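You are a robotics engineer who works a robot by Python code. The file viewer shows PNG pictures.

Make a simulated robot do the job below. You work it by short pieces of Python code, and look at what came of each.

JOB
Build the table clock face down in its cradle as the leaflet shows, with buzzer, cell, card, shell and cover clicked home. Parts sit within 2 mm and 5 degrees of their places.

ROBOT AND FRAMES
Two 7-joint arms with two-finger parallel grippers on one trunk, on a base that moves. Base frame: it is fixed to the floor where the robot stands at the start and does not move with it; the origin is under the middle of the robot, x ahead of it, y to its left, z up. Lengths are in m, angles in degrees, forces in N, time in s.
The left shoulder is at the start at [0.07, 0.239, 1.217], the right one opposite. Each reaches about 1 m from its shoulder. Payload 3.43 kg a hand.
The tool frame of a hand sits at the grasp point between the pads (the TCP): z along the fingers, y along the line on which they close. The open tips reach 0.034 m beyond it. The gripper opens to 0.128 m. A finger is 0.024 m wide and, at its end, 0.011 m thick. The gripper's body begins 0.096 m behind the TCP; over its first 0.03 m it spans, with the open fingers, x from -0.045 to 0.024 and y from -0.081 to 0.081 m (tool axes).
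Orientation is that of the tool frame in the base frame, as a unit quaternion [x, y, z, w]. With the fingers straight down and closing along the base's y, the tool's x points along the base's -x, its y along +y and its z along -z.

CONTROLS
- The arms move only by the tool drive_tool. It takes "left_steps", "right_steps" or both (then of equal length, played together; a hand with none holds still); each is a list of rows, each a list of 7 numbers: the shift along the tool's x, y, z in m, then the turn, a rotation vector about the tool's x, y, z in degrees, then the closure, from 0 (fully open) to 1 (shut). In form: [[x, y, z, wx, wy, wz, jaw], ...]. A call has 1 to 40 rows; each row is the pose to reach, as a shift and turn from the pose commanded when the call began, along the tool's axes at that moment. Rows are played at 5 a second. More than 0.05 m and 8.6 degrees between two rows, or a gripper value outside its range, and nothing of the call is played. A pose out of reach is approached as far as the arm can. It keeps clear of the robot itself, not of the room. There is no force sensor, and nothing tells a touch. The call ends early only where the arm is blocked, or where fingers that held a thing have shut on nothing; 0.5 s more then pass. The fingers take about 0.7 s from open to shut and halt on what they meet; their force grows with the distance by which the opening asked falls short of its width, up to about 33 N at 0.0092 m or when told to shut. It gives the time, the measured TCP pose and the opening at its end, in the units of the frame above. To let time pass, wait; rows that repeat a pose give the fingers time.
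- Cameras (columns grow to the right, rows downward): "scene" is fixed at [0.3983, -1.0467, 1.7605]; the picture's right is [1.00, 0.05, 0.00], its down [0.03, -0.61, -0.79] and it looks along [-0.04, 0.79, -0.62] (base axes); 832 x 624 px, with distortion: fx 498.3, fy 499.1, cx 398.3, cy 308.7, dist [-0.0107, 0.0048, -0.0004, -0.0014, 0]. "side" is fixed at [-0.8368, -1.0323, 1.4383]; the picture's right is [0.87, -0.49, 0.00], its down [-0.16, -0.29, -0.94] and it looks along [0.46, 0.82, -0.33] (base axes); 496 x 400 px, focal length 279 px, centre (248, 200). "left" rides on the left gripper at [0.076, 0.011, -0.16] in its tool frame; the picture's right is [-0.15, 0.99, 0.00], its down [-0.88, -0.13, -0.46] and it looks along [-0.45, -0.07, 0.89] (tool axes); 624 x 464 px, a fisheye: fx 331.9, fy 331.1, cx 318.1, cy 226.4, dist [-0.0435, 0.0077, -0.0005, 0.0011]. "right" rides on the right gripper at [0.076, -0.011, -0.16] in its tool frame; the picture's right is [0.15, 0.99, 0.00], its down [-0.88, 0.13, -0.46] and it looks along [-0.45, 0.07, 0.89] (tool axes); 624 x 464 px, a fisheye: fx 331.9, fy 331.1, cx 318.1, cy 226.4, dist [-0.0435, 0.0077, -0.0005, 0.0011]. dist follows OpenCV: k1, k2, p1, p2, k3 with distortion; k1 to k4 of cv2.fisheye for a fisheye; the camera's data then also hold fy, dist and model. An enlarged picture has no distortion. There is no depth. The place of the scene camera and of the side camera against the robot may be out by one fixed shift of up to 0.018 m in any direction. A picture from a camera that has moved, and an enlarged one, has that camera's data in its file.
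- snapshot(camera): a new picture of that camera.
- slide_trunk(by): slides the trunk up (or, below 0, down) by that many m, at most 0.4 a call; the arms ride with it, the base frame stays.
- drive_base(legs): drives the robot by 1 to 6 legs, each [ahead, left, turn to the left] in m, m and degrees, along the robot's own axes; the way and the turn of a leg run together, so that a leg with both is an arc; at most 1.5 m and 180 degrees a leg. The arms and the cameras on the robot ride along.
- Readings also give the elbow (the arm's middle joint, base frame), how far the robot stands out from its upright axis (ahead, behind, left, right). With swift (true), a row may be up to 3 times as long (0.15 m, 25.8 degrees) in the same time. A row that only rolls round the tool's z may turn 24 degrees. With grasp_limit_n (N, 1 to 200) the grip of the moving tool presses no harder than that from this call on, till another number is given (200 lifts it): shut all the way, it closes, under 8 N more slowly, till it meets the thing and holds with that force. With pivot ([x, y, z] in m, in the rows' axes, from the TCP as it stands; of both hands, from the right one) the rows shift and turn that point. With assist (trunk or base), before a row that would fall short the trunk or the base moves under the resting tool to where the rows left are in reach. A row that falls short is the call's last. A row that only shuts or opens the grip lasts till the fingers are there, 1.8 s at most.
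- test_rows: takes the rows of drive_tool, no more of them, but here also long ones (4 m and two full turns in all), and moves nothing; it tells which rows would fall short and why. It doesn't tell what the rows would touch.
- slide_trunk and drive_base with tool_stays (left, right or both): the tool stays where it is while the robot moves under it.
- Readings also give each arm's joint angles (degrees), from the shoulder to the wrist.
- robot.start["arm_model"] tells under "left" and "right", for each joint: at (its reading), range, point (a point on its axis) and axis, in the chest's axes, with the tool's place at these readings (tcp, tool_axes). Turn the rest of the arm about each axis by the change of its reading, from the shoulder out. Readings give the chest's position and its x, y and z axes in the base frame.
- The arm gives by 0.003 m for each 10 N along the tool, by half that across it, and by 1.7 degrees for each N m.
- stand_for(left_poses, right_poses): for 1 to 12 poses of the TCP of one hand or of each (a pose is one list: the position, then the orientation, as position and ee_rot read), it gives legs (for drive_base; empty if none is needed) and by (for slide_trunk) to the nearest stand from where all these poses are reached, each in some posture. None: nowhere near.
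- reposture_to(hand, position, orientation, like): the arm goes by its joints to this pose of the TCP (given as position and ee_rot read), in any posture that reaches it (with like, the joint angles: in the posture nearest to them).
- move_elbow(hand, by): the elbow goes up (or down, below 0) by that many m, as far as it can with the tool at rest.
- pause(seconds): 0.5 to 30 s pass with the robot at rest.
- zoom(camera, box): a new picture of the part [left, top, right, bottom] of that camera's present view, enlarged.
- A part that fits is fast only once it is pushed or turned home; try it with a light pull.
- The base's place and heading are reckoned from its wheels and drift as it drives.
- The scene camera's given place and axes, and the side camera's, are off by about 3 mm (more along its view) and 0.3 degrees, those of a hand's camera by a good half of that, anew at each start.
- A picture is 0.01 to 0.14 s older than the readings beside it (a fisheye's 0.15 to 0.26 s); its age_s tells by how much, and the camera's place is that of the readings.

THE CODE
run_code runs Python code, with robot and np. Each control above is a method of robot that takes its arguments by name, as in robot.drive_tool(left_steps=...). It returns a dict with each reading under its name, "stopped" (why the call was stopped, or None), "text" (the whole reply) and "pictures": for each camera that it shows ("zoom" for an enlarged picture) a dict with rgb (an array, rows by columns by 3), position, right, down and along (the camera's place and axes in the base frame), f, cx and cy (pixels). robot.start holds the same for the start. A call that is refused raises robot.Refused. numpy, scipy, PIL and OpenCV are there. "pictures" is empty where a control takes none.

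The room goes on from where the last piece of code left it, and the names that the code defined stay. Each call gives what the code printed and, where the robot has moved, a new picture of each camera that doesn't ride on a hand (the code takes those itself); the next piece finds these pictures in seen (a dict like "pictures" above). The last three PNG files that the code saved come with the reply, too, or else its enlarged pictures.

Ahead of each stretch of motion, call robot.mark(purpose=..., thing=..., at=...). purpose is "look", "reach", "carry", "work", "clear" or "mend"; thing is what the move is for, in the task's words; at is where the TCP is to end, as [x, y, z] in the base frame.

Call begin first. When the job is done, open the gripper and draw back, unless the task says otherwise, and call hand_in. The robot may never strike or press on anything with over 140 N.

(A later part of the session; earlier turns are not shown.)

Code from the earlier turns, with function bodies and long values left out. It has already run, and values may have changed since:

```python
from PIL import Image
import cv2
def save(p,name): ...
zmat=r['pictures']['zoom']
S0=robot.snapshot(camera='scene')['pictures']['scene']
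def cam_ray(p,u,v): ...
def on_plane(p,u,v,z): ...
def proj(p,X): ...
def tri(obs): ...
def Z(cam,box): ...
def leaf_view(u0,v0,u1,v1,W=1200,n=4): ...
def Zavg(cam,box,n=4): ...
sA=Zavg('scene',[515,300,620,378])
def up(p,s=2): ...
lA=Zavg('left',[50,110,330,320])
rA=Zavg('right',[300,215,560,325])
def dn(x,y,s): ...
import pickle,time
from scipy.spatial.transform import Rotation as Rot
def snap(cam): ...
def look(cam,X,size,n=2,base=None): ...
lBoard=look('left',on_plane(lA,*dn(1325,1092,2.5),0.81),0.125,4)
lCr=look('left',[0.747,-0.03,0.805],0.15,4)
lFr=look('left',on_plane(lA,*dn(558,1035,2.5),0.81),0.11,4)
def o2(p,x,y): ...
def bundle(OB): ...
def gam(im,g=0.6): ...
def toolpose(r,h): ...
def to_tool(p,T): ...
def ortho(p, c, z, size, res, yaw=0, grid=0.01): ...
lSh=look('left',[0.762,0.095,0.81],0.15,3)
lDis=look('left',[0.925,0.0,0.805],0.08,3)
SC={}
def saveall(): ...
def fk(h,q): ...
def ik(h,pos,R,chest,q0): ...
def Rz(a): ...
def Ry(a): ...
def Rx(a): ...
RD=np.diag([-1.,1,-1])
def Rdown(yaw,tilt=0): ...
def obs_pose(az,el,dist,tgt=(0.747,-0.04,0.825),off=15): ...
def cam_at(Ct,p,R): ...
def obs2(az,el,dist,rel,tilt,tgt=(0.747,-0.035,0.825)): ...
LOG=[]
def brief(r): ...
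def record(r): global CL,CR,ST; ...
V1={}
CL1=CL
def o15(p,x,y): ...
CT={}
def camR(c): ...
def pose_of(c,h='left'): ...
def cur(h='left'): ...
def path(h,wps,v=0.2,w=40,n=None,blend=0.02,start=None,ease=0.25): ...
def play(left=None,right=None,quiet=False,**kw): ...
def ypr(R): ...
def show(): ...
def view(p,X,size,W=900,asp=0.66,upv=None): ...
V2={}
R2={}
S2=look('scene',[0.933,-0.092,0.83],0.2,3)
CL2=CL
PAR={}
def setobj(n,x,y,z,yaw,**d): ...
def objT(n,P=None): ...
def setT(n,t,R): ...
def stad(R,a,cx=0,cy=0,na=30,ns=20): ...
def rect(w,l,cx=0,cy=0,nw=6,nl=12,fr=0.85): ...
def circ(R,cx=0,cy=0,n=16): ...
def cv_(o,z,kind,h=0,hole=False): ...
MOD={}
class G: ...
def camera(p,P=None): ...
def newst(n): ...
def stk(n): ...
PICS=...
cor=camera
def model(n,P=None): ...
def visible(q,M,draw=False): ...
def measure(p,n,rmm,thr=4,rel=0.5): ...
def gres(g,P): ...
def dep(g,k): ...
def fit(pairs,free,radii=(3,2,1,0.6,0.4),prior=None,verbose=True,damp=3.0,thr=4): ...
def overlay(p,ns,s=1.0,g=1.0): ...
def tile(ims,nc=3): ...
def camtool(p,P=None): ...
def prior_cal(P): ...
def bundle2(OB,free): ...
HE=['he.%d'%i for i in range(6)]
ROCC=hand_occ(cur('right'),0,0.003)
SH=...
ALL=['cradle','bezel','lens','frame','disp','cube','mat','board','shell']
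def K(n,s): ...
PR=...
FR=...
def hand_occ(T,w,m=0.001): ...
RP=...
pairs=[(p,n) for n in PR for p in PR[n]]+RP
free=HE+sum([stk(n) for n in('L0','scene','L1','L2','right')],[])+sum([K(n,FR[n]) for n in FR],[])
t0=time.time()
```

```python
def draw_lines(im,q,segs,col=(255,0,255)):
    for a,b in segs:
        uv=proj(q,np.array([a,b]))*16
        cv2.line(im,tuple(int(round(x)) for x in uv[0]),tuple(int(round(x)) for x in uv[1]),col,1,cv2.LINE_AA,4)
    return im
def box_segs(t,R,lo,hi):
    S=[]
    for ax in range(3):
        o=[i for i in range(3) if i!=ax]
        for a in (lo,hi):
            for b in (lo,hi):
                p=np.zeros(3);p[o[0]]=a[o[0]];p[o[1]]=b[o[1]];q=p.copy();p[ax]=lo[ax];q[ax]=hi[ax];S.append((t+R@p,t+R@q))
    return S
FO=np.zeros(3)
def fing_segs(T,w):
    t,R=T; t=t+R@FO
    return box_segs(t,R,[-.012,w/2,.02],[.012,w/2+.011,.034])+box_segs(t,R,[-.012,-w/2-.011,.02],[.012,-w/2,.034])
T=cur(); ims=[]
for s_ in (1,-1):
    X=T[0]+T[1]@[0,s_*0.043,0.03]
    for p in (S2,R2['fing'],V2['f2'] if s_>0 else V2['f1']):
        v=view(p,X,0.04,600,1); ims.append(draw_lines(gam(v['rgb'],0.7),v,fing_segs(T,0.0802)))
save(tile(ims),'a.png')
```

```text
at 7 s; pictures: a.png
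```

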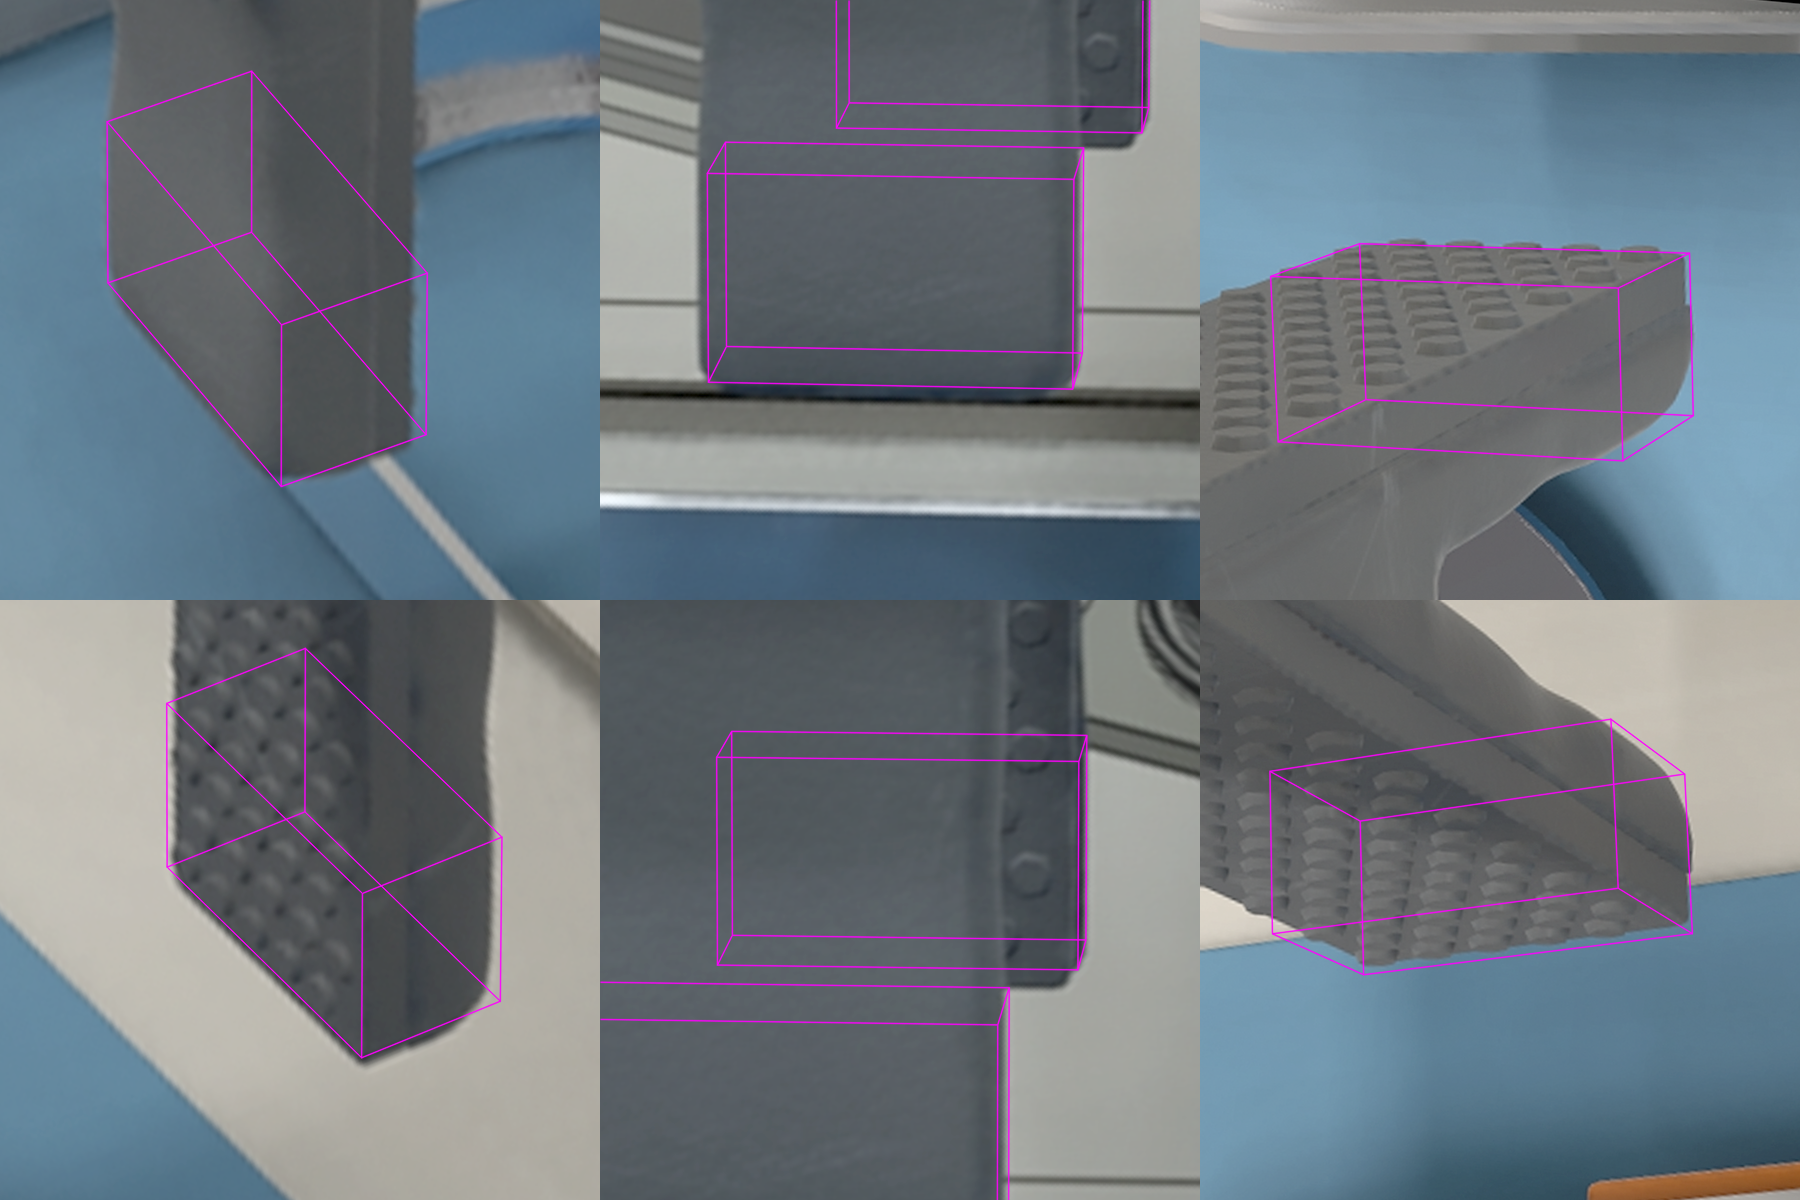

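```python
Mr=np.diag([1,-1,1.]); Rs=[]
for l in LOG:
    Rs.append(camR(to_tool(l[1],toolpose(l[0],'left')))); Rs.append(Mr@camR(to_tool(l[2],toolpose(l[0],'right')))@np.diag([-1,1,1.]))
Rm=Rot.from_matrix(Rs).mean().as_matrix(); print(Rm.T)
Told=cur(); tip_true=Told[0]+Told[1]@(np.array([0,0,0.034])+[-0.00035,-0.00015,0.0011])
Rn=camR(CL)@Rm.T; tn=tip_true-Rn@[0,0,0.034]; CT['left']=(Rn.T@(CL['position']-tn),Rm); print(CT['left'][0]); show()
for a,b in (((433,720),(201,289)),((540,653),(219,382))):
    X,e=tri([(cor(V1['bezel']),*dn(*a,1.5)),(cor(V2['bezel']),*b)]); t,R=objT('bezel'); print('bar',R.T@(X-t)*1e3,e)
PAR['bezel.H']=12.8; PAR['bezel.R']=28.0; PAR['bezel.a']=35; PAR['bezel.Ri']=26.6; PAR['lens.H']=2; PAR['lens.R']=25.25; PAR['lens.a']=35; PAR['frame.a']=35
MAT=0.7990
def tcp_for(tip,R): return np.array(tip,float)-R@[0,0,0.034]
def W(n,loc):
    t,R=objT(n); return t+R@np.array(loc,float)/1e3
def tip(): 
    p,R=cur(); return p+R@[0,0,0.034]
def go(wps,purpose=None,thing=None,**kw):
    pk={k:kw.pop(k) for k in ('grasp_limit_n',) if k in kw}
    if purpose: robot.mark(purpose=purpose,thing=thing,at=[round(float(x),4) for x in wps[-1][0]])
    Rt=[w[1] for w in wps if w[1] is not None]; Rt=Rt[-1] if Rt else cur()[1]
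    r=play(path('left',wps,**kw),**pk); p,R=cur()
    print('err mm',((p+R@[0,0,.034]-wps[-1][0]-Rt@[0,0,.034])*1e3).round(2),'deg',np.degrees(Rot.from_matrix(R@Rt.T).as_rotvec()).round(2)); return r
RW='front ring of the clock'
Rg=Rdown(90+PAR['bezel.yaw']); g=W('bezel',[0,25.5,-4.8])
r=go([(tcp_for(g+[0,0,0.012],Rg),Rg,0.072),(tcp_for(g,Rg),Rg,0.068)],'reach',RW,v=0.05,blend=0.008)
print(CR['position'],LOG[2][2]['position'])
```

```text
[[-0.1467  0.9892  0.0001]
 [-0.8804 -0.1305 -0.456 ]
 [-0.451  -0.067   0.89  ]]
[ 0.0763  0.0112 -0.1611]
t 7.3 tcp [ 0.9331 -0.0921  0.8713] tip [ 0.933  -0.0921  0.8373] ypr [92.03  0.16  0.01] read [0.9326, -0.0924, 0.8726] w 0.0802 chestz 1.2163
bar [ 31.1462 -11.3621  -6.2139] [0.0005368900728648721, 0.000536890072864808]
bar [30.4782 11.4319 -2.0334] [7.534975977072687e-05, 7.534975977074701e-05]
t 8.9 tcp [ 0.9302 -0.0709  0.8453] tip [ 0.9304 -0.071   0.8113] ypr [91.92 -0.35 -0.14] read [0.9304, -0.0715, 0.8477] w 0.0688 chestz 1.2169
err mm [-0.25  0.47  4.26] deg [-0.14 -0.35 -0.18]
[ 0.4349 -0.1482  0.9439] [ 0.4378 -0.1477  0.9426]
at 9 s; pictures: scene, side
```

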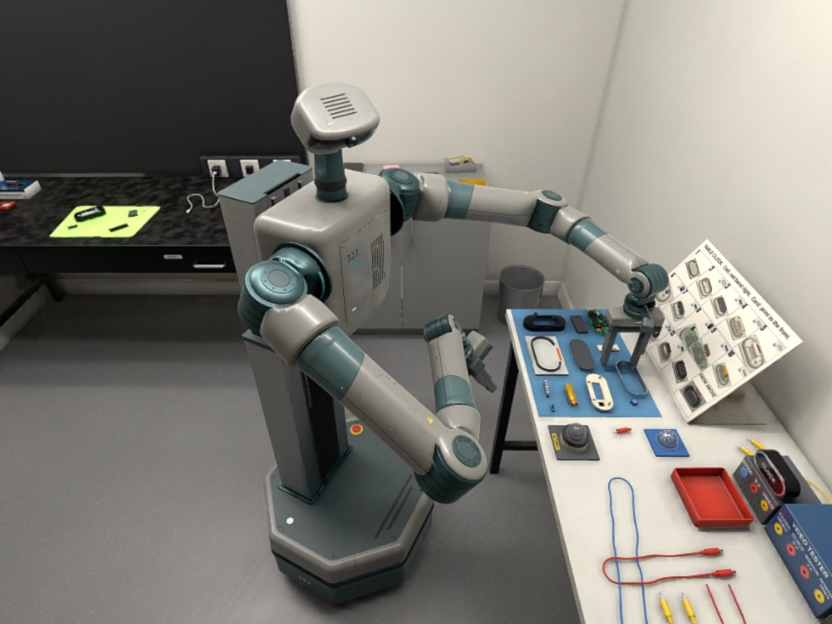

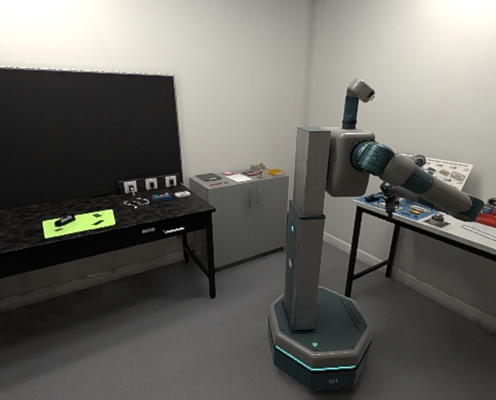

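```python
print('CL2',CL2['position'],CL2['along'],'V2',V2['bezel']['position'],V2['bezel']['along'])
print('CL1',CL1['position'],'V1',V1['bezel']['position'])
print('R',LOG[2][2]['position'],R2['cradle']['position'],CR['position'])
c=snap('left'); c2=snap('right'); print('now',CL['position'],c['position'],c['along'],c2['position'])
print(r['text']); print(np.array(LOG[-1][0]['rows'][0]))
s1=look('scene',[0.95,-0.07,0.88],0.35,1); r1=look('right',[0.93,-0.07,0.82],0.12,1,c2)
save(s1,'a.png'); save(view(r1,[0.93,-0.07,0.82],0.15),'b.png')
```

```text
CL2 [ 0.925  -0.1688  1.0324] [ 0.0484  0.4533 -0.8901] V2 [ 0.925  -0.1688  1.0324] [ 0.0484  0.4533 -0.8901]
CL1 [ 0.8258 -0.1426  1.2193] V1 [ 0.8258 -0.1426  1.2193]
R [ 0.4378 -0.1477  0.9426] [ 0.4378 -0.1477  0.9426] [ 0.4349 -0.1482  0.9439]
now [ 0.9205 -0.1472  1.0065] [ 0.9205 -0.1472  1.0065] [ 0.0573  0.4509 -0.8907] [ 0.4349 -0.1482  0.9439]
time: 8.9
left_position: [0.9304, -0.0715, 0.8477]
left_ee_rot: [0.719, -0.695, 0.003, -0.001]
left_gripper_width: 0.0688
left_joint angles: [72.4, 43.7, -80.4, 79.0, -102.3, 84.6, -28.7]
left_elbow: [0.7271, 0.2023, 1.1226]
right_position: [0.5707, -0.171, 0.8317]
right_ee_rot: [0.403, 0.87, 0.2, 0.202]
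right_gripper_width: 0.0001
right_joint angles: [64.1, 10.7, -102.1, 129.3, -152.4, 85.5, -34.3]
right_elbow: [0.4505, -0.5538, 1.023]
left joints allow a turn about the tool's z of: [140.0, -200.0]
trunk travel left (down, up): [-0.697, 0.243]
robot x, y, heading: [0.1633, -0.1042, -24.5]
stands out: [0.755, 0.299, 0.591, 0.366]
chest position: [0.1649, -0.1043, 1.2169]
chest axes: [[0.9093, -0.4162, -0.003], [0.4162, 0.9093, -0.0008], [0.0031, -0.0005, 1.0]]
[[-0.0025  0.0002  0.0022  0.0195  0.0017 -0.0089  0.3962]
 [-0.0085  0.0007  0.0075  0.067   0.006  -0.0307  0.4098]
 [-0.0148  0.0012  0.0131  0.1175  0.0105 -0.0539  0.4243]
 [-0.0195  0.0016  0.0196  0.154   0.0137 -0.0706  0.4409]
 [-0.0207  0.0016  0.027   0.1637  0.0146 -0.0751  0.4603]
 [-0.0207  0.0016  0.0303  0.1637  0.0146 -0.0751  0.4688]]
at 9 s; pictures: a.png, b.png
```

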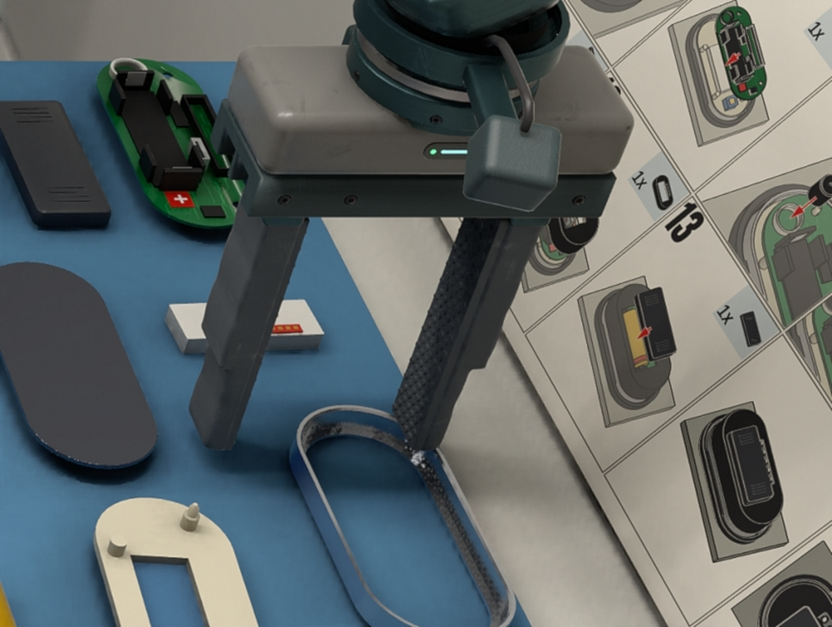

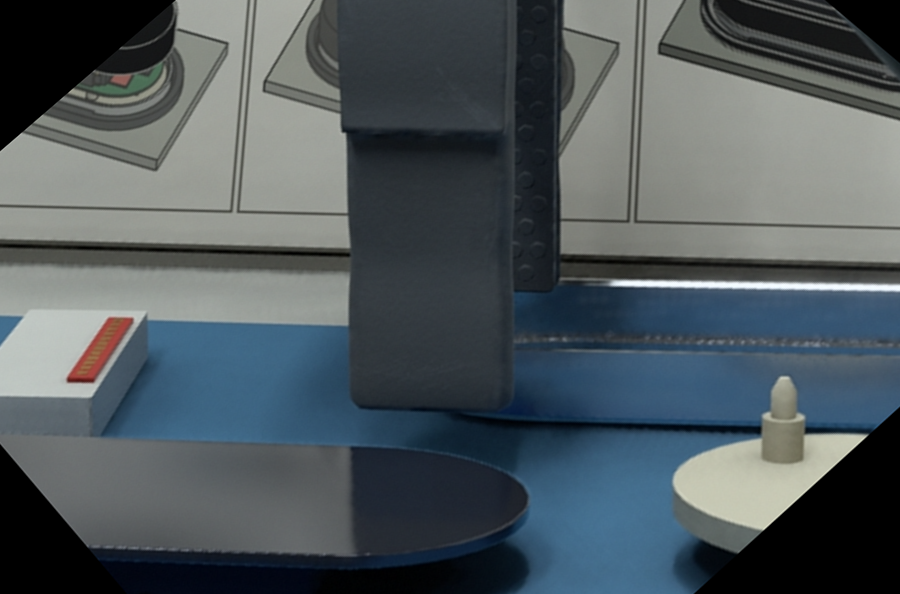

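```python
s1=look('scene',[0.93,-0.10,0.81],0.25,1); l1=look('left',[0.93,-0.11,0.81],0.17,1,c); r1=look('right',[0.93,-0.1,0.81],0.16,1,c2)
ims=[draw_lines(overlay(p,ALL),cor(p),fing_segs(cur(),0.0688),(255,255,0)) for p in (s1,l1,r1)]
save(tile(ims+[c['rgb']],2),'a.png')
```

```text
at 9 s; pictures: a.png
```

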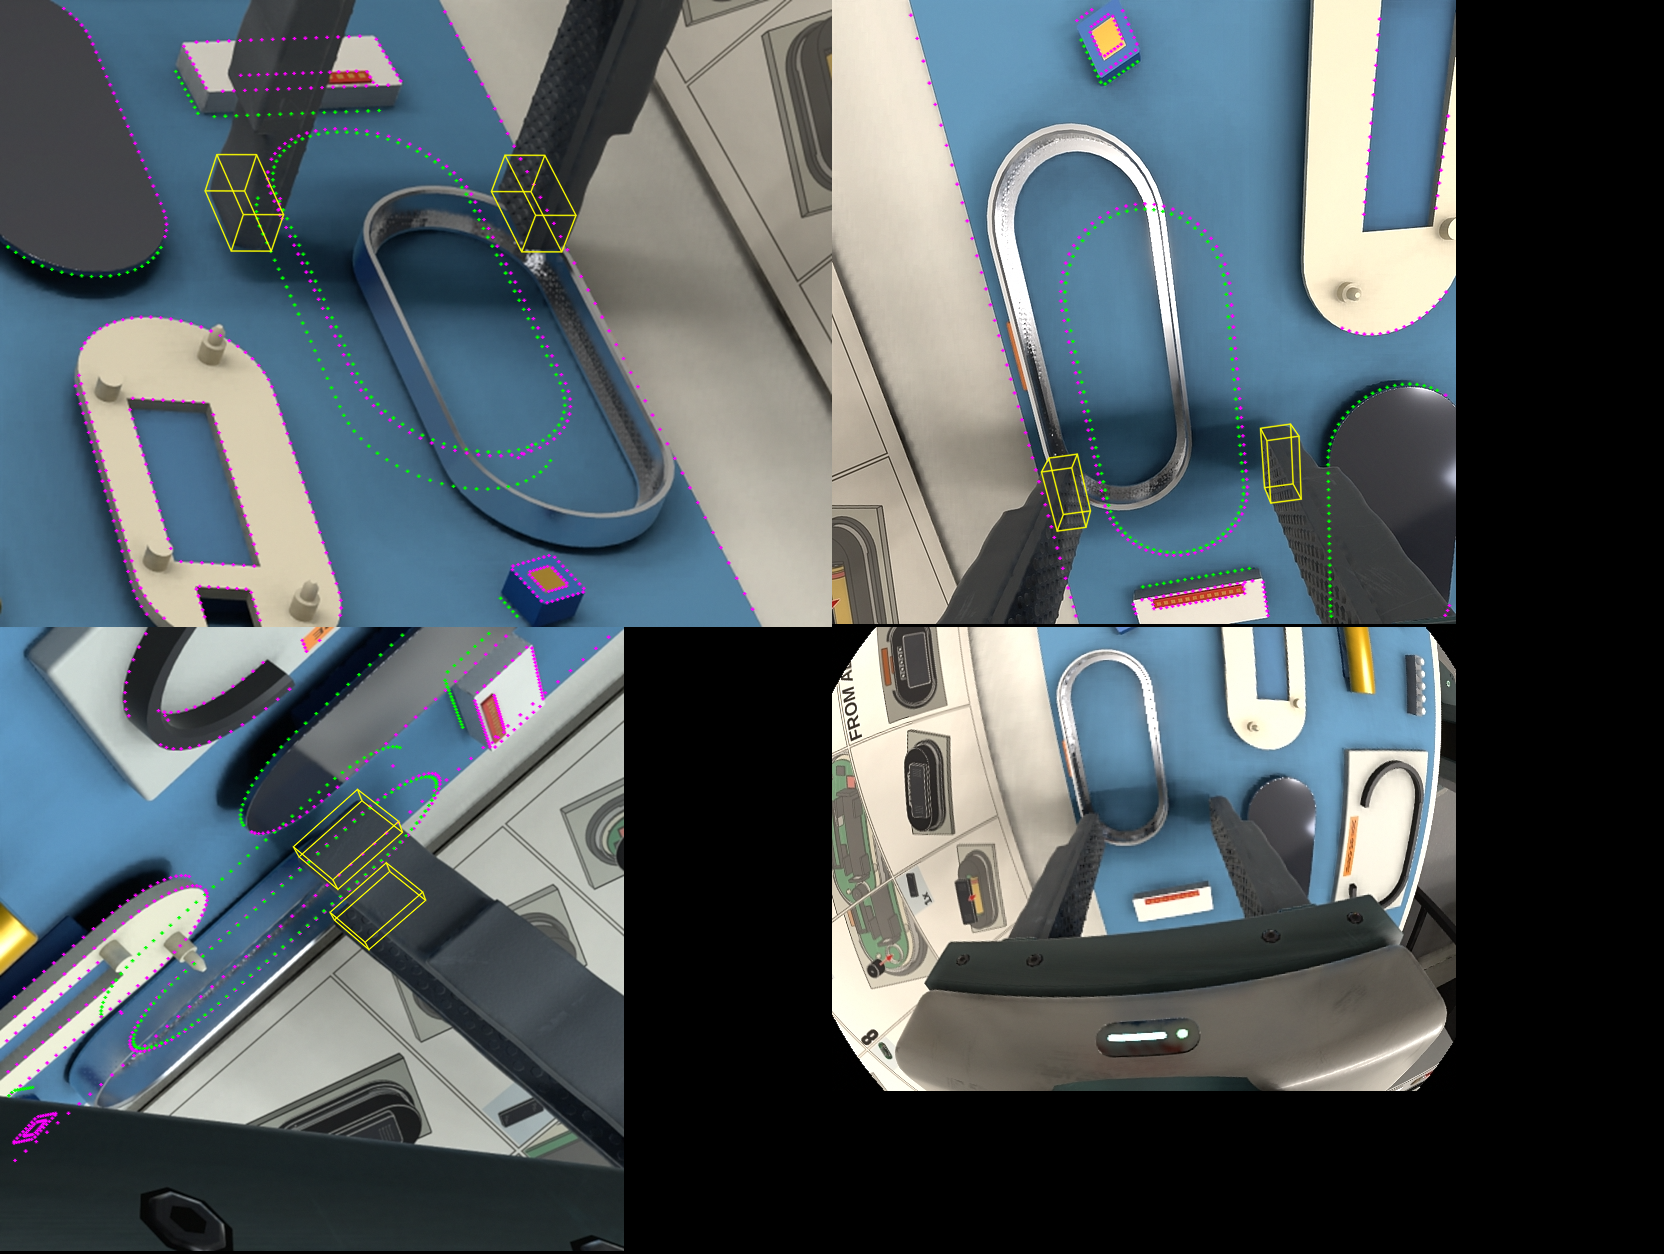

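```python
NST=[0]
def observe(X,size,n=2,cams=('left','scene','right'),sl=None):
    T=cur(); occ=hand_occ(T,ST['left_gripper_width']); o={}
    for c in cams:
        sz={'left':sl or size,'scene':max(0.2,size*1.3),'right':max(size,0.09)}[c]
        p=look(c,X,sz,n,{'left':CL,'right':CR,'scene':S0}[c]); p['occ']=occ+(ROCC if c=='right' else [])
        if c!='scene':
            nm='%s%d'%(c[0],len(LOG)); p['st']=nm
            if 'st.%s.0'%nm not in PAR:
                newst(nm)
                if c=='right':
                    for i in range(6): PAR['st.%s.%d'%(nm,i)]=PAR['st.right.%d'%i]
        else: p['st']='scene'
        o[c]=p
    return o
def st_prior(P):
    n=len(LOG); r=[]
    if 'st.l%d.0'%n in P: r+=[P['st.l%d.%d'%(n,i)]/(0.2 if i<3 else 0.6) for i in range(6)]
    if 'st.r%d.0'%n in P: r+=[(P['st.r%d.%d'%(n,i)]-P['st.right.%d'%i])/(0.2 if i<3 else 0.5) for i in range(6)]
    return np.array(r)
def st_free():
    n=len(LOG); return [k for k in stk('l%d'%n)+stk('r%d'%n) if k in PAR]
o=observe([0.94,-0.115,0.81],0.17)
PAR['bezel.x']+=18; PAR['bezel.y']-=22
fit([(p,'bezel') for p in (o['left'],o['scene'])],K('bezel','x y yaw'),radii=(4,3,2,1,0.6,0.4),damp=10)
fit([(p,n) for p in o.values() for n in ('bezel','frame','cube','disp','lens')],K('bezel','x y z yaw rx ry')+st_free(),radii=(0.8,0.5,0.4),prior=st_prior)
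save(tile([overlay(p,ALL) for p in o.values()]),'a.png')
```

```text
l4/bezel n115 0.07 | scene/bezel n41 0.35
bezel.x 950.66(0.03), bezel.y -119.52(0.04), bezel.yaw 1.67(0.06)
l4/bezel n93 0.04 | l4/frame n25 0.02 | l4/cube n19 0.02 | l4/disp n44 0.05 | scene/bezel n82 0.07 | scene/frame n134 0.09 | scene/cube n56 0.18 | scene/disp n9 0.08 | scene/lens n19 0.13 | r4/bezel n58 0.03 | r4/frame n119 0.10 | r4/disp n55 0.06 | r4/lens n28 0.13
bezel.x 951.07(0.04), bezel.y -119.20(0.06), bezel.z 812.31(0.05), bezel.yaw 1.61(0.06), bezel.rx -0.82(0.05), bezel.ry 2.02(0.07), st.l4.0 -0.10(0.11), st.l4.1 0.21(0.11), st.l4.2 -0.29(0.09), st.l4.3 -0.43(0.46), st.l4.4 -0.08(0.48), st.l4.5 -0.26(0.41), st.r4.0 -1.45(0.16), st.r4.1 -1.01(0.14), st.r4.2 1.40(0.18), st.r4.3 -0.81(0.32), st.r4.4 2.58(0.29), st.r4.5 -0.88(0.30)
at 9 s; pictures: none, as the robot has not moved
```

```python
CMD=[tcp_for(g,Rg),Rg]   # the pose last commanded, in the measured frame
def go(wps,purpose=None,thing=None,contact=False,**kw):
    pk={k:kw.pop(k) for k in ('grasp_limit_n',) if k in kw}
    if purpose: robot.mark(purpose=purpose,thing=thing,at=[round(float(x),4) for x in wps[-1][0]])
    start=tuple(CMD) if contact else cur()
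    Rt=[w[1] for w in wps if w[1] is not None]; Rt=Rt[-1] if Rt else start[1]
    r=play(path('left',wps,start=start,**kw),**pk); p,R=cur(); CMD[:]=[np.array(wps[-1][0],float),Rt]
    print('err mm',((p+R@[0,0,.034]-wps[-1][0]-Rt@[0,0,.034])*1e3).round(2),'deg',np.degrees(Rot.from_matrix(R@Rt.T).as_rotvec()).round(2)); return r
PAR.update({'bezel.rx':0,'bezel.ry':0,'bezel.z':811.8,'bezel.x':950.7})
Rg2=Rdown(90+PAR['bezel.yaw']); g2=W('bezel',[0,25.5,5])
r=go([(tcp_for(g+[0,0,0.016],Rg),Rg,0.072),(tcp_for(g2+[0,0,0.005],Rg2),Rg2,0.072),(tcp_for(g2,Rg2),Rg2,0.072)],'mend',RW,contact=True,v=0.06,blend=0.006)
o=observe([0.945,-0.115,0.81],0.16)
fit([(p,n) for p in o.values() for n in ('bezel','frame','cube','disp','lens')],K('bezel','x y z yaw rx ry')+st_free(),radii=(1.5,0.8,0.5,0.4),prior=st_prior)
save(tile([overlay(p,ALL) for p in o.values()]),'a.png')
print((W('bezel',[0,25.5,-4.8])-tip())*1e3)
```

```text
t 10.5 tcp [ 0.9505 -0.0921  0.8501] tip [ 0.9505 -0.0922  0.8161] ypr [91.52 -0.16 -0.14] read [0.9494, -0.0937, 0.8519] w 0.0716 chestz 1.2166
err mm [ 0.56  1.54 -0.66] deg [-0.14 -0.16 -0.09]
l5/bezel n100 0.04 | l5/disp n19 0.02 | scene/bezel n87 0.03 | scene/frame n92 0.07 | scene/cube n56 0.12 | scene/lens n8 0.18 | r5/bezel n41 0.09 | r5/frame n111 0.04 | r5/disp n45 0.03 | r5/lens n25 0.13
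bezel.x 951.56(0.07), bezel.y -118.66(0.09), bezel.z 810.37(0.09), bezel.yaw 1.65(0.06), bezel.rx -0.09(0.06), bezel.ry -0.12(0.12), st.l5.0 0.20(0.12), st.l5.1 0.09(0.12), st.l5.2 0.05(0.13), st.l5.3 -0.22(0.47), st.l5.4 0.31(0.51), st.l5.5 0.10(0.56), st.r5.0 -1.55(0.14), st.r5.1 -1.09(0.14), st.r5.2 1.39(0.18), st.r5.3 -0.44(0.32), st.r5.4 2.56(0.28), st.r5.5 -0.61(0.30)
[  0.2903  -1.014  -10.6107]
at 10 s; pictures: scene, side
```

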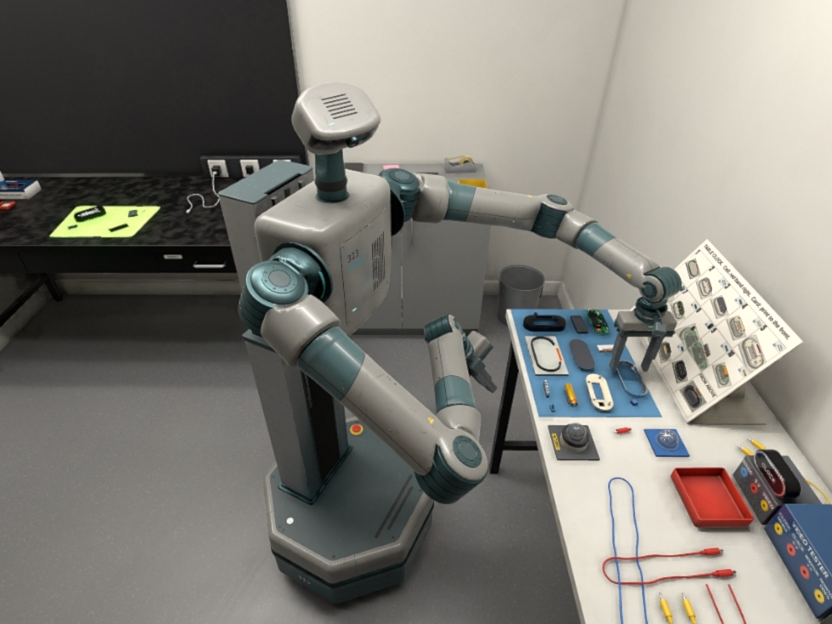

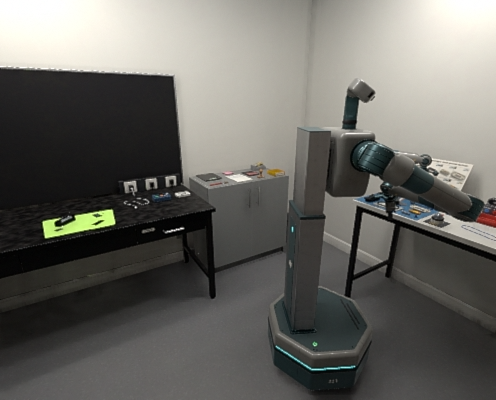

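```python
def save(p,name):
    im=p['rgb'] if isinstance(p,dict) else p
    m=max(im.shape[:2])
    if m>1900: im=cv2.resize(im,None,fx=1900/m,fy=1900/m,interpolation=cv2.INTER_AREA)
    Image.fromarray(im).save(name)
PAR.update({'bezel.z':811.8,'bezel.x':950.9,'bezel.y':-119.4})
fit([(p,n) for p in o.values() for n in ('bezel','frame','cube','disp','lens')],K('bezel','x y z yaw rx ry')+st_free(),radii=(0.6,0.5,0.4),prior=st_prior)
save(tile([overlay(p,ALL,1.1) for p in o.values()],2),'a.png')
```

```text
l5/bezel n80 0.19 | l5/disp n25 0.07 | scene/bezel n87 0.08 | scene/frame n92 0.07 | scene/cube n56 0.12 | scene/lens n8 0.18 | r5/bezel n75 0.07 | r5/frame n111 0.05 | r5/disp n45 0.03 | r5/lens n25 0.13
bezel.x 950.97(0.07), bezel.y -119.94(0.07), bezel.z 811.87(0.05), bezel.yaw 1.15(0.10), bezel.rx -0.07(0.04), bezel.ry 0.04(0.07), st.l5.0 0.32(0.13), st.l5.1 -0.02(0.12), st.l5.2 -0.11(0.18), st.l5.3 -0.10(0.48), st.l5.4 0.64(0.52), st.l5.5 0.22(0.57), st.r5.0 -1.52(0.14), st.r5.1 -1.04(0.14), st.r5.2 1.36(0.18), st.r5.3 -0.28(0.32), st.r5.4 2.49(0.27), st.r5.5 -0.55(0.29)
at 10 s; pictures: a.png
```

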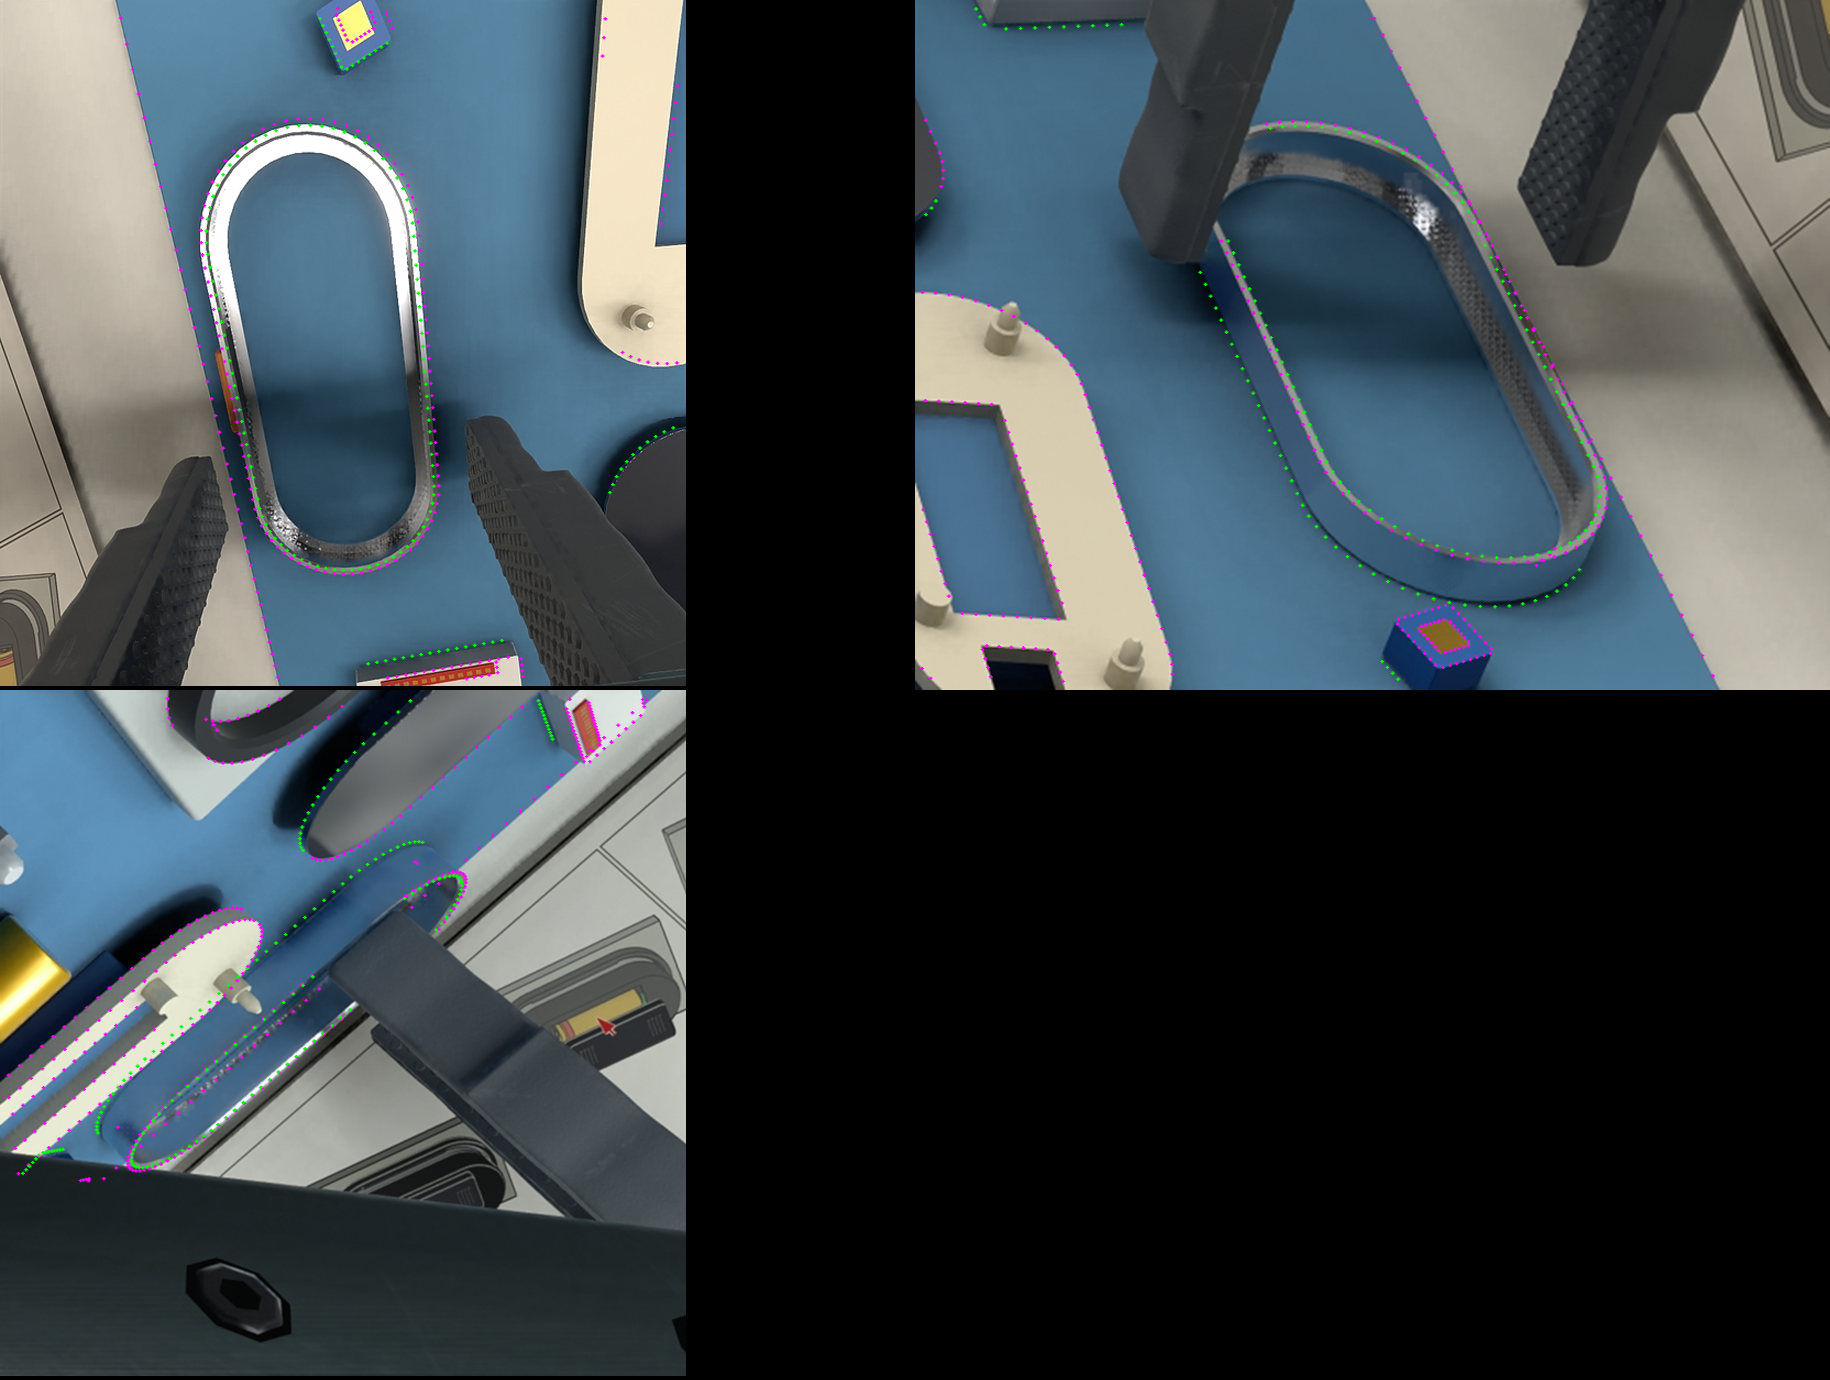

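```python
STATIC=['cradle','lens','frame','disp','cube','board','shell']
SIZE={'cradle':0.15,'lens':0.13,'frame':0.13,'disp':0.075,'cube':0.05,'board':0.125,'shell':0.11,'bezel':0.14}
def tag(p):
    c=p['cam']; p['occ']=hand_occ(pose_of(CL),ST['left_gripper_width'])+(ROCC if c=='right' else [])+list(XOCC)
    if c=='scene': p['st']='scene'; return p
    nm='%s%d'%(c[0],len(LOG)); p['st']=nm
    if 'st.%s.0'%nm not in PAR:
        newst(nm)
        if c=='right':
            for i in range(6): PAR['st.%s.%d'%(nm,i)]=PAR['st.right.%d'%i]
    return p
XOCC=[]
def st_prior(P):
    n=len(LOG); r=[]
    if 'st.l%d.0'%n in P: r+=[P['st.l%d.%d'%(n,i)]/(1.0 if i<3 else 3) for i in range(6)]
    if 'st.r%d.0'%n in P: r+=[(P['st.r%d.%d'%(n,i)]-P['st.right.%d'%i])/(0.4 if i<3 else 1.5) for i in range(6)]
    return np.array(r)
REG={}
def register(verbose=True,radii=(2.5,1.5,0.8,0.5,0.4)):
    pairs=[]
    for n in STATIC:
        X=model(n)[0]; q=dict(camera(CL)); q['occ']=hand_occ(pose_of(CL),ST['left_gripper_width'])+list(XOCC)
        ok,uv,_=visible(q,model(n))
        if ok.sum()<20: continue
        lo=np.maximum(uv[ok].min(0)-8,0); hi=np.minimum(uv[ok].max(0)+8,[624,464])
        if np.hypot(*((lo+hi)/2-[318,226]))>270: continue
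        p=Zavg('left',[*lo,*hi],1); p['cam']='left'; pairs.append((tag(p),n))
    p=Zavg('left',[150,0,490,310],1); p['cam']='left'; pairs.append((tag(p),'mat'))
    p=tag(look('right',[0.749,-0.034,0.81],0.15,1,CR)); pairs.append((p,'cradle'))
    if 'shell' in STATIC: pairs.append((tag(look('right',[0.764,0.1,0.82],0.1,1,CR)),'shell'))
    if 'frame' in STATIC: pairs.append((tag(look('right',[0.85,-0.15,0.81],0.12,1,CR)),'frame'))
    fit(pairs,st_free(),radii=radii,prior=st_prior,verbose=verbose,damp=10)
    REG[len(LOG)]=pairs
    for k in list(REG):
        if k<len(LOG)-2: REG[k]=None
    p,R=cur(); p0,R0=pose_of(CL)
    print('true tip',tip(),'ypr',ypr(R).round(2),'| true-reported',((p+R@[0,0,.034]-p0-R0@[0,0,.034])*1e3).round(2),np.degrees(Rot.from_matrix(R@R0.T).as_rotvec()).round(2),'| true-aim',((tip()-CMD[0]-CMD[1]@[0,0,.034])*1e3).round(2),np.degrees(Rot.from_matrix(R@CMD[1].T).as_rotvec()).round(2))
    return pairs
def true_pose(i):
    c=dict(LOG[i-1][1]); c['st']='l%d'%i; q=camera(c); ct=camtool(c); R=camR(q)@camR(ct).T
    return q['position']-R@ct['position'],R
def cur(h='left'): return true_pose(len(LOG)) if h=='left' else pose_of(CR,h)
for k in stk('l5'): PAR[k]=0.
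rp=register()
fit(rp+[(p,n) for p in o.values() for n in ('bezel',)]+[(o['left'],'cube')],K('bezel','x y yaw')+st_free(),radii=(1,0.6,0.5,0.4),prior=st_prior)
print((W('bezel',[0,25.5,-4.8])-tip())*1e3)
```

```text
l5/cradle n93 0.01 | l5/lens n28 0.03 | l5/frame n139 0.02 | l5/disp n48 0.03 | l5/cube n56 0.02 | l5/mat n62 0.12 | r5/cradle n140 0.04 | r5/shell n92 0.02 | r5/frame n128 0.05
st.l5.0 1.26(0.05), st.l5.1 -0.42(0.08), st.l5.2 -1.98(0.03), st.l5.3 -0.03(0.32), st.l5.4 -2.08(0.19), st.l5.5 -1.07(0.18), st.r5.0 -1.75(0.14), st.r5.1 -0.89(0.20), st.r5.2 0.64(0.15), st.r5.3 0.45(0.41), st.r5.4 2.23(0.42), st.r5.5 -0.37(0.32)
true tip [ 0.9496 -0.0933  0.8177] ypr [91.52 -0.29 -0.15] | true-reported [-0.97 -1.16  1.56] [-0.01 -0.13 -0.  ] | true-aim [-0.4   0.38  0.9 ] [-0.15 -0.29 -0.09]
l5/cradle n93 0.02 | l5/lens n28 0.03 | l5/frame n139 0.02 | l5/disp n48 0.02 | l5/cube n56 0.03 | l5/mat n62 0.10 | r5/cradle n140 0.04 | r5/shell n92 0.02 | r5/frame n128 0.05 | l5/bezel n100 0.04 | scene/bezel n88 0.11 | r5/bezel n73 0.08 | l5/cube n26 0.02
bezel.x 950.83(0.03), bezel.y -120.01(0.03), bezel.yaw 1.59(0.05), st.l5.0 1.28(0.05), st.l5.1 -0.45(0.08), st.l5.2 -1.97(0.03), st.l5.3 -0.14(0.31), st.l5.4 -2.09(0.18), st.l5.5 -1.05(0.17), st.r5.0 -1.76(0.12), st.r5.1 -1.01(0.15), st.r5.2 0.64(0.13), st.r5.3 0.20(0.29), st.r5.4 2.26(0.33), st.r5.5 -0.22(0.24)
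[  0.5504  -1.2006 -10.6549]
at 10 s; pictures: 315_zoom.png, 316_zoom.png, 317_zoom.png
```

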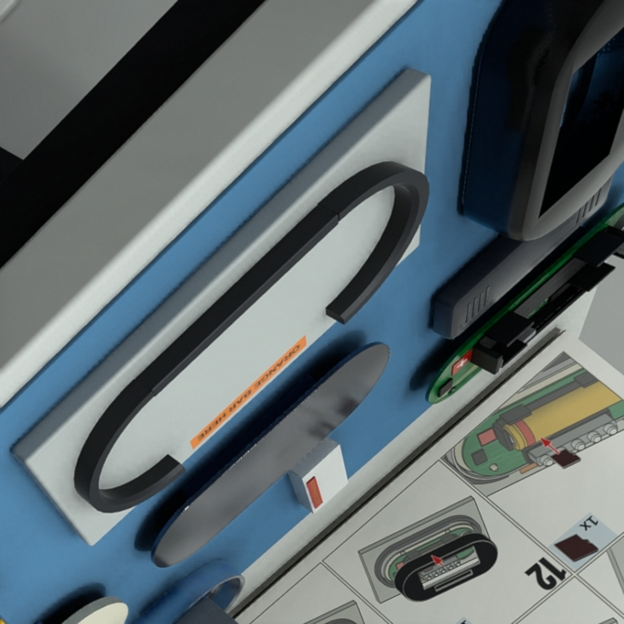

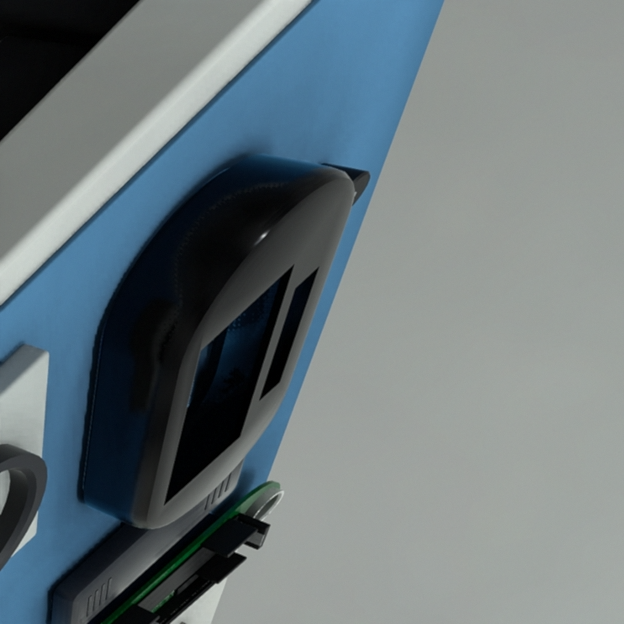

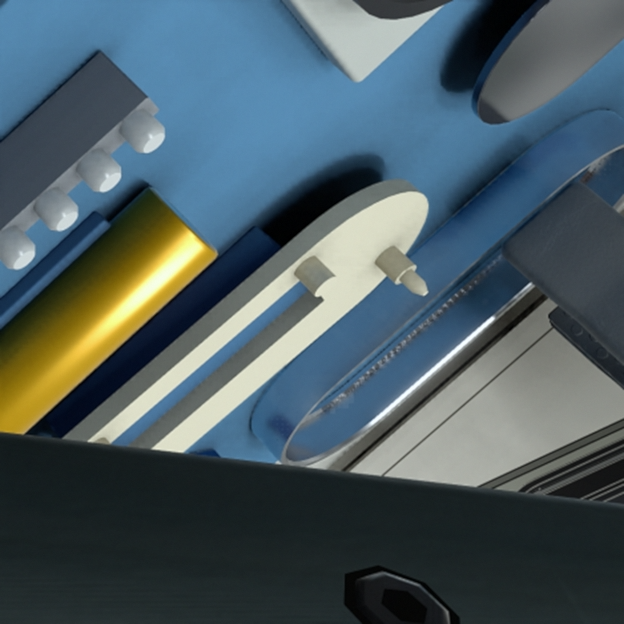

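```python
def go(wps,purpose=None,thing=None,contact=False,reg=True,**kw):
    pk={k:kw.pop(k) for k in ('grasp_limit_n',) if k in kw}; tail=kw.pop('tail',None)
    if purpose: robot.mark(purpose=purpose,thing=thing,at=[round(float(x),4) for x in wps[-1][0]])
    start=tuple(CMD) if contact else cur()
    Rt=[w[1] for w in wps if w[1] is not None]; Rt=Rt[-1] if Rt else start[1]
    rows=path('left',wps,start=start,**kw)
    if tail is not None: rows.append(rows[-1][:6]+[1-tail/0.128])
    r=play(rows,quiet=True,**pk); CMD[:]=[np.array(wps[-1][0],float),Rt]; LOG[-1][0]['aim']=tuple(CMD)
    print('t',r['time'],'rows',len(rows),'w',r['left_gripper_width'],'j',r['left_joint angles'])
    if reg: register(False)
    return r
def jaw(w,lim=None,reg=True):
    r=play([[0,0,0,0,0,0,float(np.clip(1-w/0.128,0,1))]],quiet=True,**({'grasp_limit_n':lim} if lim else {})); print('t',r['time'],'w',r['left_gripper_width'])
    if reg: register(False)
    return r
def observe(X,size,n=2,cams=('left','scene','right'),sl=None):
    return {c:tag(look(c,X,{'left':sl or size,'scene':max(0.2,size*1.3),'right':max(size,0.09)}[c],n,{'left':CL,'right':CR,'scene':S0}[c])) for c in cams}
def inhand(n):
    t,R=objT(n); p,Rt=cur(); H=(Rt.T@(t-p),Rt.T@R); print('in hand',n,(H[0]*1e3).round(2),Rot.from_matrix(RD.T@H[1]).as_euler('zyx',degrees=True).round(2)); return H
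def follow(n,H):
    p,R=cur(); setT(n,p+R@H[0],R@H[1])
def tool_for(H,t,R): 
    Rt=R@H[1].T; return np.array(t)-Rt@H[0],Rt
P6='x y z yaw rx ry'
def fitobj(n,o,keys=P6,radii=(1,0.6,0.4),extra=(),prior=None,v=True):
    sd=fit(REG[len(LOG)]+[(p,n) for p in o.values()]+list(extra),K(n,keys)+st_free(),radii=radii,prior=prior or st_prior,verbose=False)
    if v:
        s=[]
        for c,p in o.items():
            g=measure(p,n,radii[-1]); s.append('%s n%d %.2f'%(c,len(g['I']),np.median(np.abs(gres(g,PAR)))) if g else c+' -')
        print(n,', '.join('%s %.2f(%.2f)'%(k.split('.')[1],PAR[k],sd[k]) for k in K(n,keys)),'|',' '.join(s))
def sheet(o,ns,X,size,name='a.png',g=0.8,Wd=800):
    ims=[]
    for c,p in o.items():
        v=view(p,X,size,Wd,0.62,upv=[1,0,0] if p['cam']=='left' else [0,0,1]); v['occ']=p.get('occ',[]); ims.append(overlay(v,ns,1,g))
    save(tile(ims,2),name)
Rg=Rdown(90+PAR['bezel.yaw']); g=W('bezel',[0,25.5,-4.8])
r=go([(tcp_for(g,Rg),Rg,0.065)],'reach',RW,n=3)
print((W('bezel',[0,25.5,-4.8])-tip())*1e3)
o=observe(W('bezel',[0,0,0]),0.15); fitobj('bezel',o,'x y yaw')
if abs(PAR['bezel.x']-950.8)<1 and np.linalg.norm(g-tip())<0.0015:
    jaw(0,10); o=observe(W('bezel',[0,0,0]),0.15); fitobj('bezel',o); HB=inhand('bezel')
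sheet(o,['bezel'],W('bezel',[0,0,0]),0.15)
```

```text
t 11.4 rows 3 w 0.0667 j [73.2, 39.0, -80.6, 71.5, -102.4, 84.7, -31.8]
true tip [ 0.9506 -0.0954  0.8077] ypr [91.48 -0.18  0.18] | true-reported [-0.92 -1.95  2.04] [-0.2  -0.07 -0.07] | true-aim [ 0.47 -0.91  0.64] [ 0.18 -0.18 -0.1 ]
[-0.4713  0.9124 -0.6404]
bezel x 950.84(0.03), y -120.00(0.03), yaw 1.62(0.05) | left n100 0.04 scene n81 0.07 right n74 0.12
t 12.8 w 0.056
true tip [ 0.9506 -0.095   0.8065] ypr [91.5   0.11  0.17] | true-reported [-0.93 -0.84 -0.01] [-0.11 -0.09 -0.07] | true-aim [ 0.49 -0.45 -0.5 ] [ 0.17  0.11 -0.08]
bezel x 951.61(0.03), y -119.75(0.04), z 811.81(0.04), yaw 1.43(0.06), rx -0.08(0.04), ry 0.04(0.07) | left n88 0.03 scene n76 0.07 right n77 0.09
in hand bezel [24.78 -0.34 28.64] [-90.07   0.25  -0.06]
at 13 s; pictures: scene, side, a.png
```

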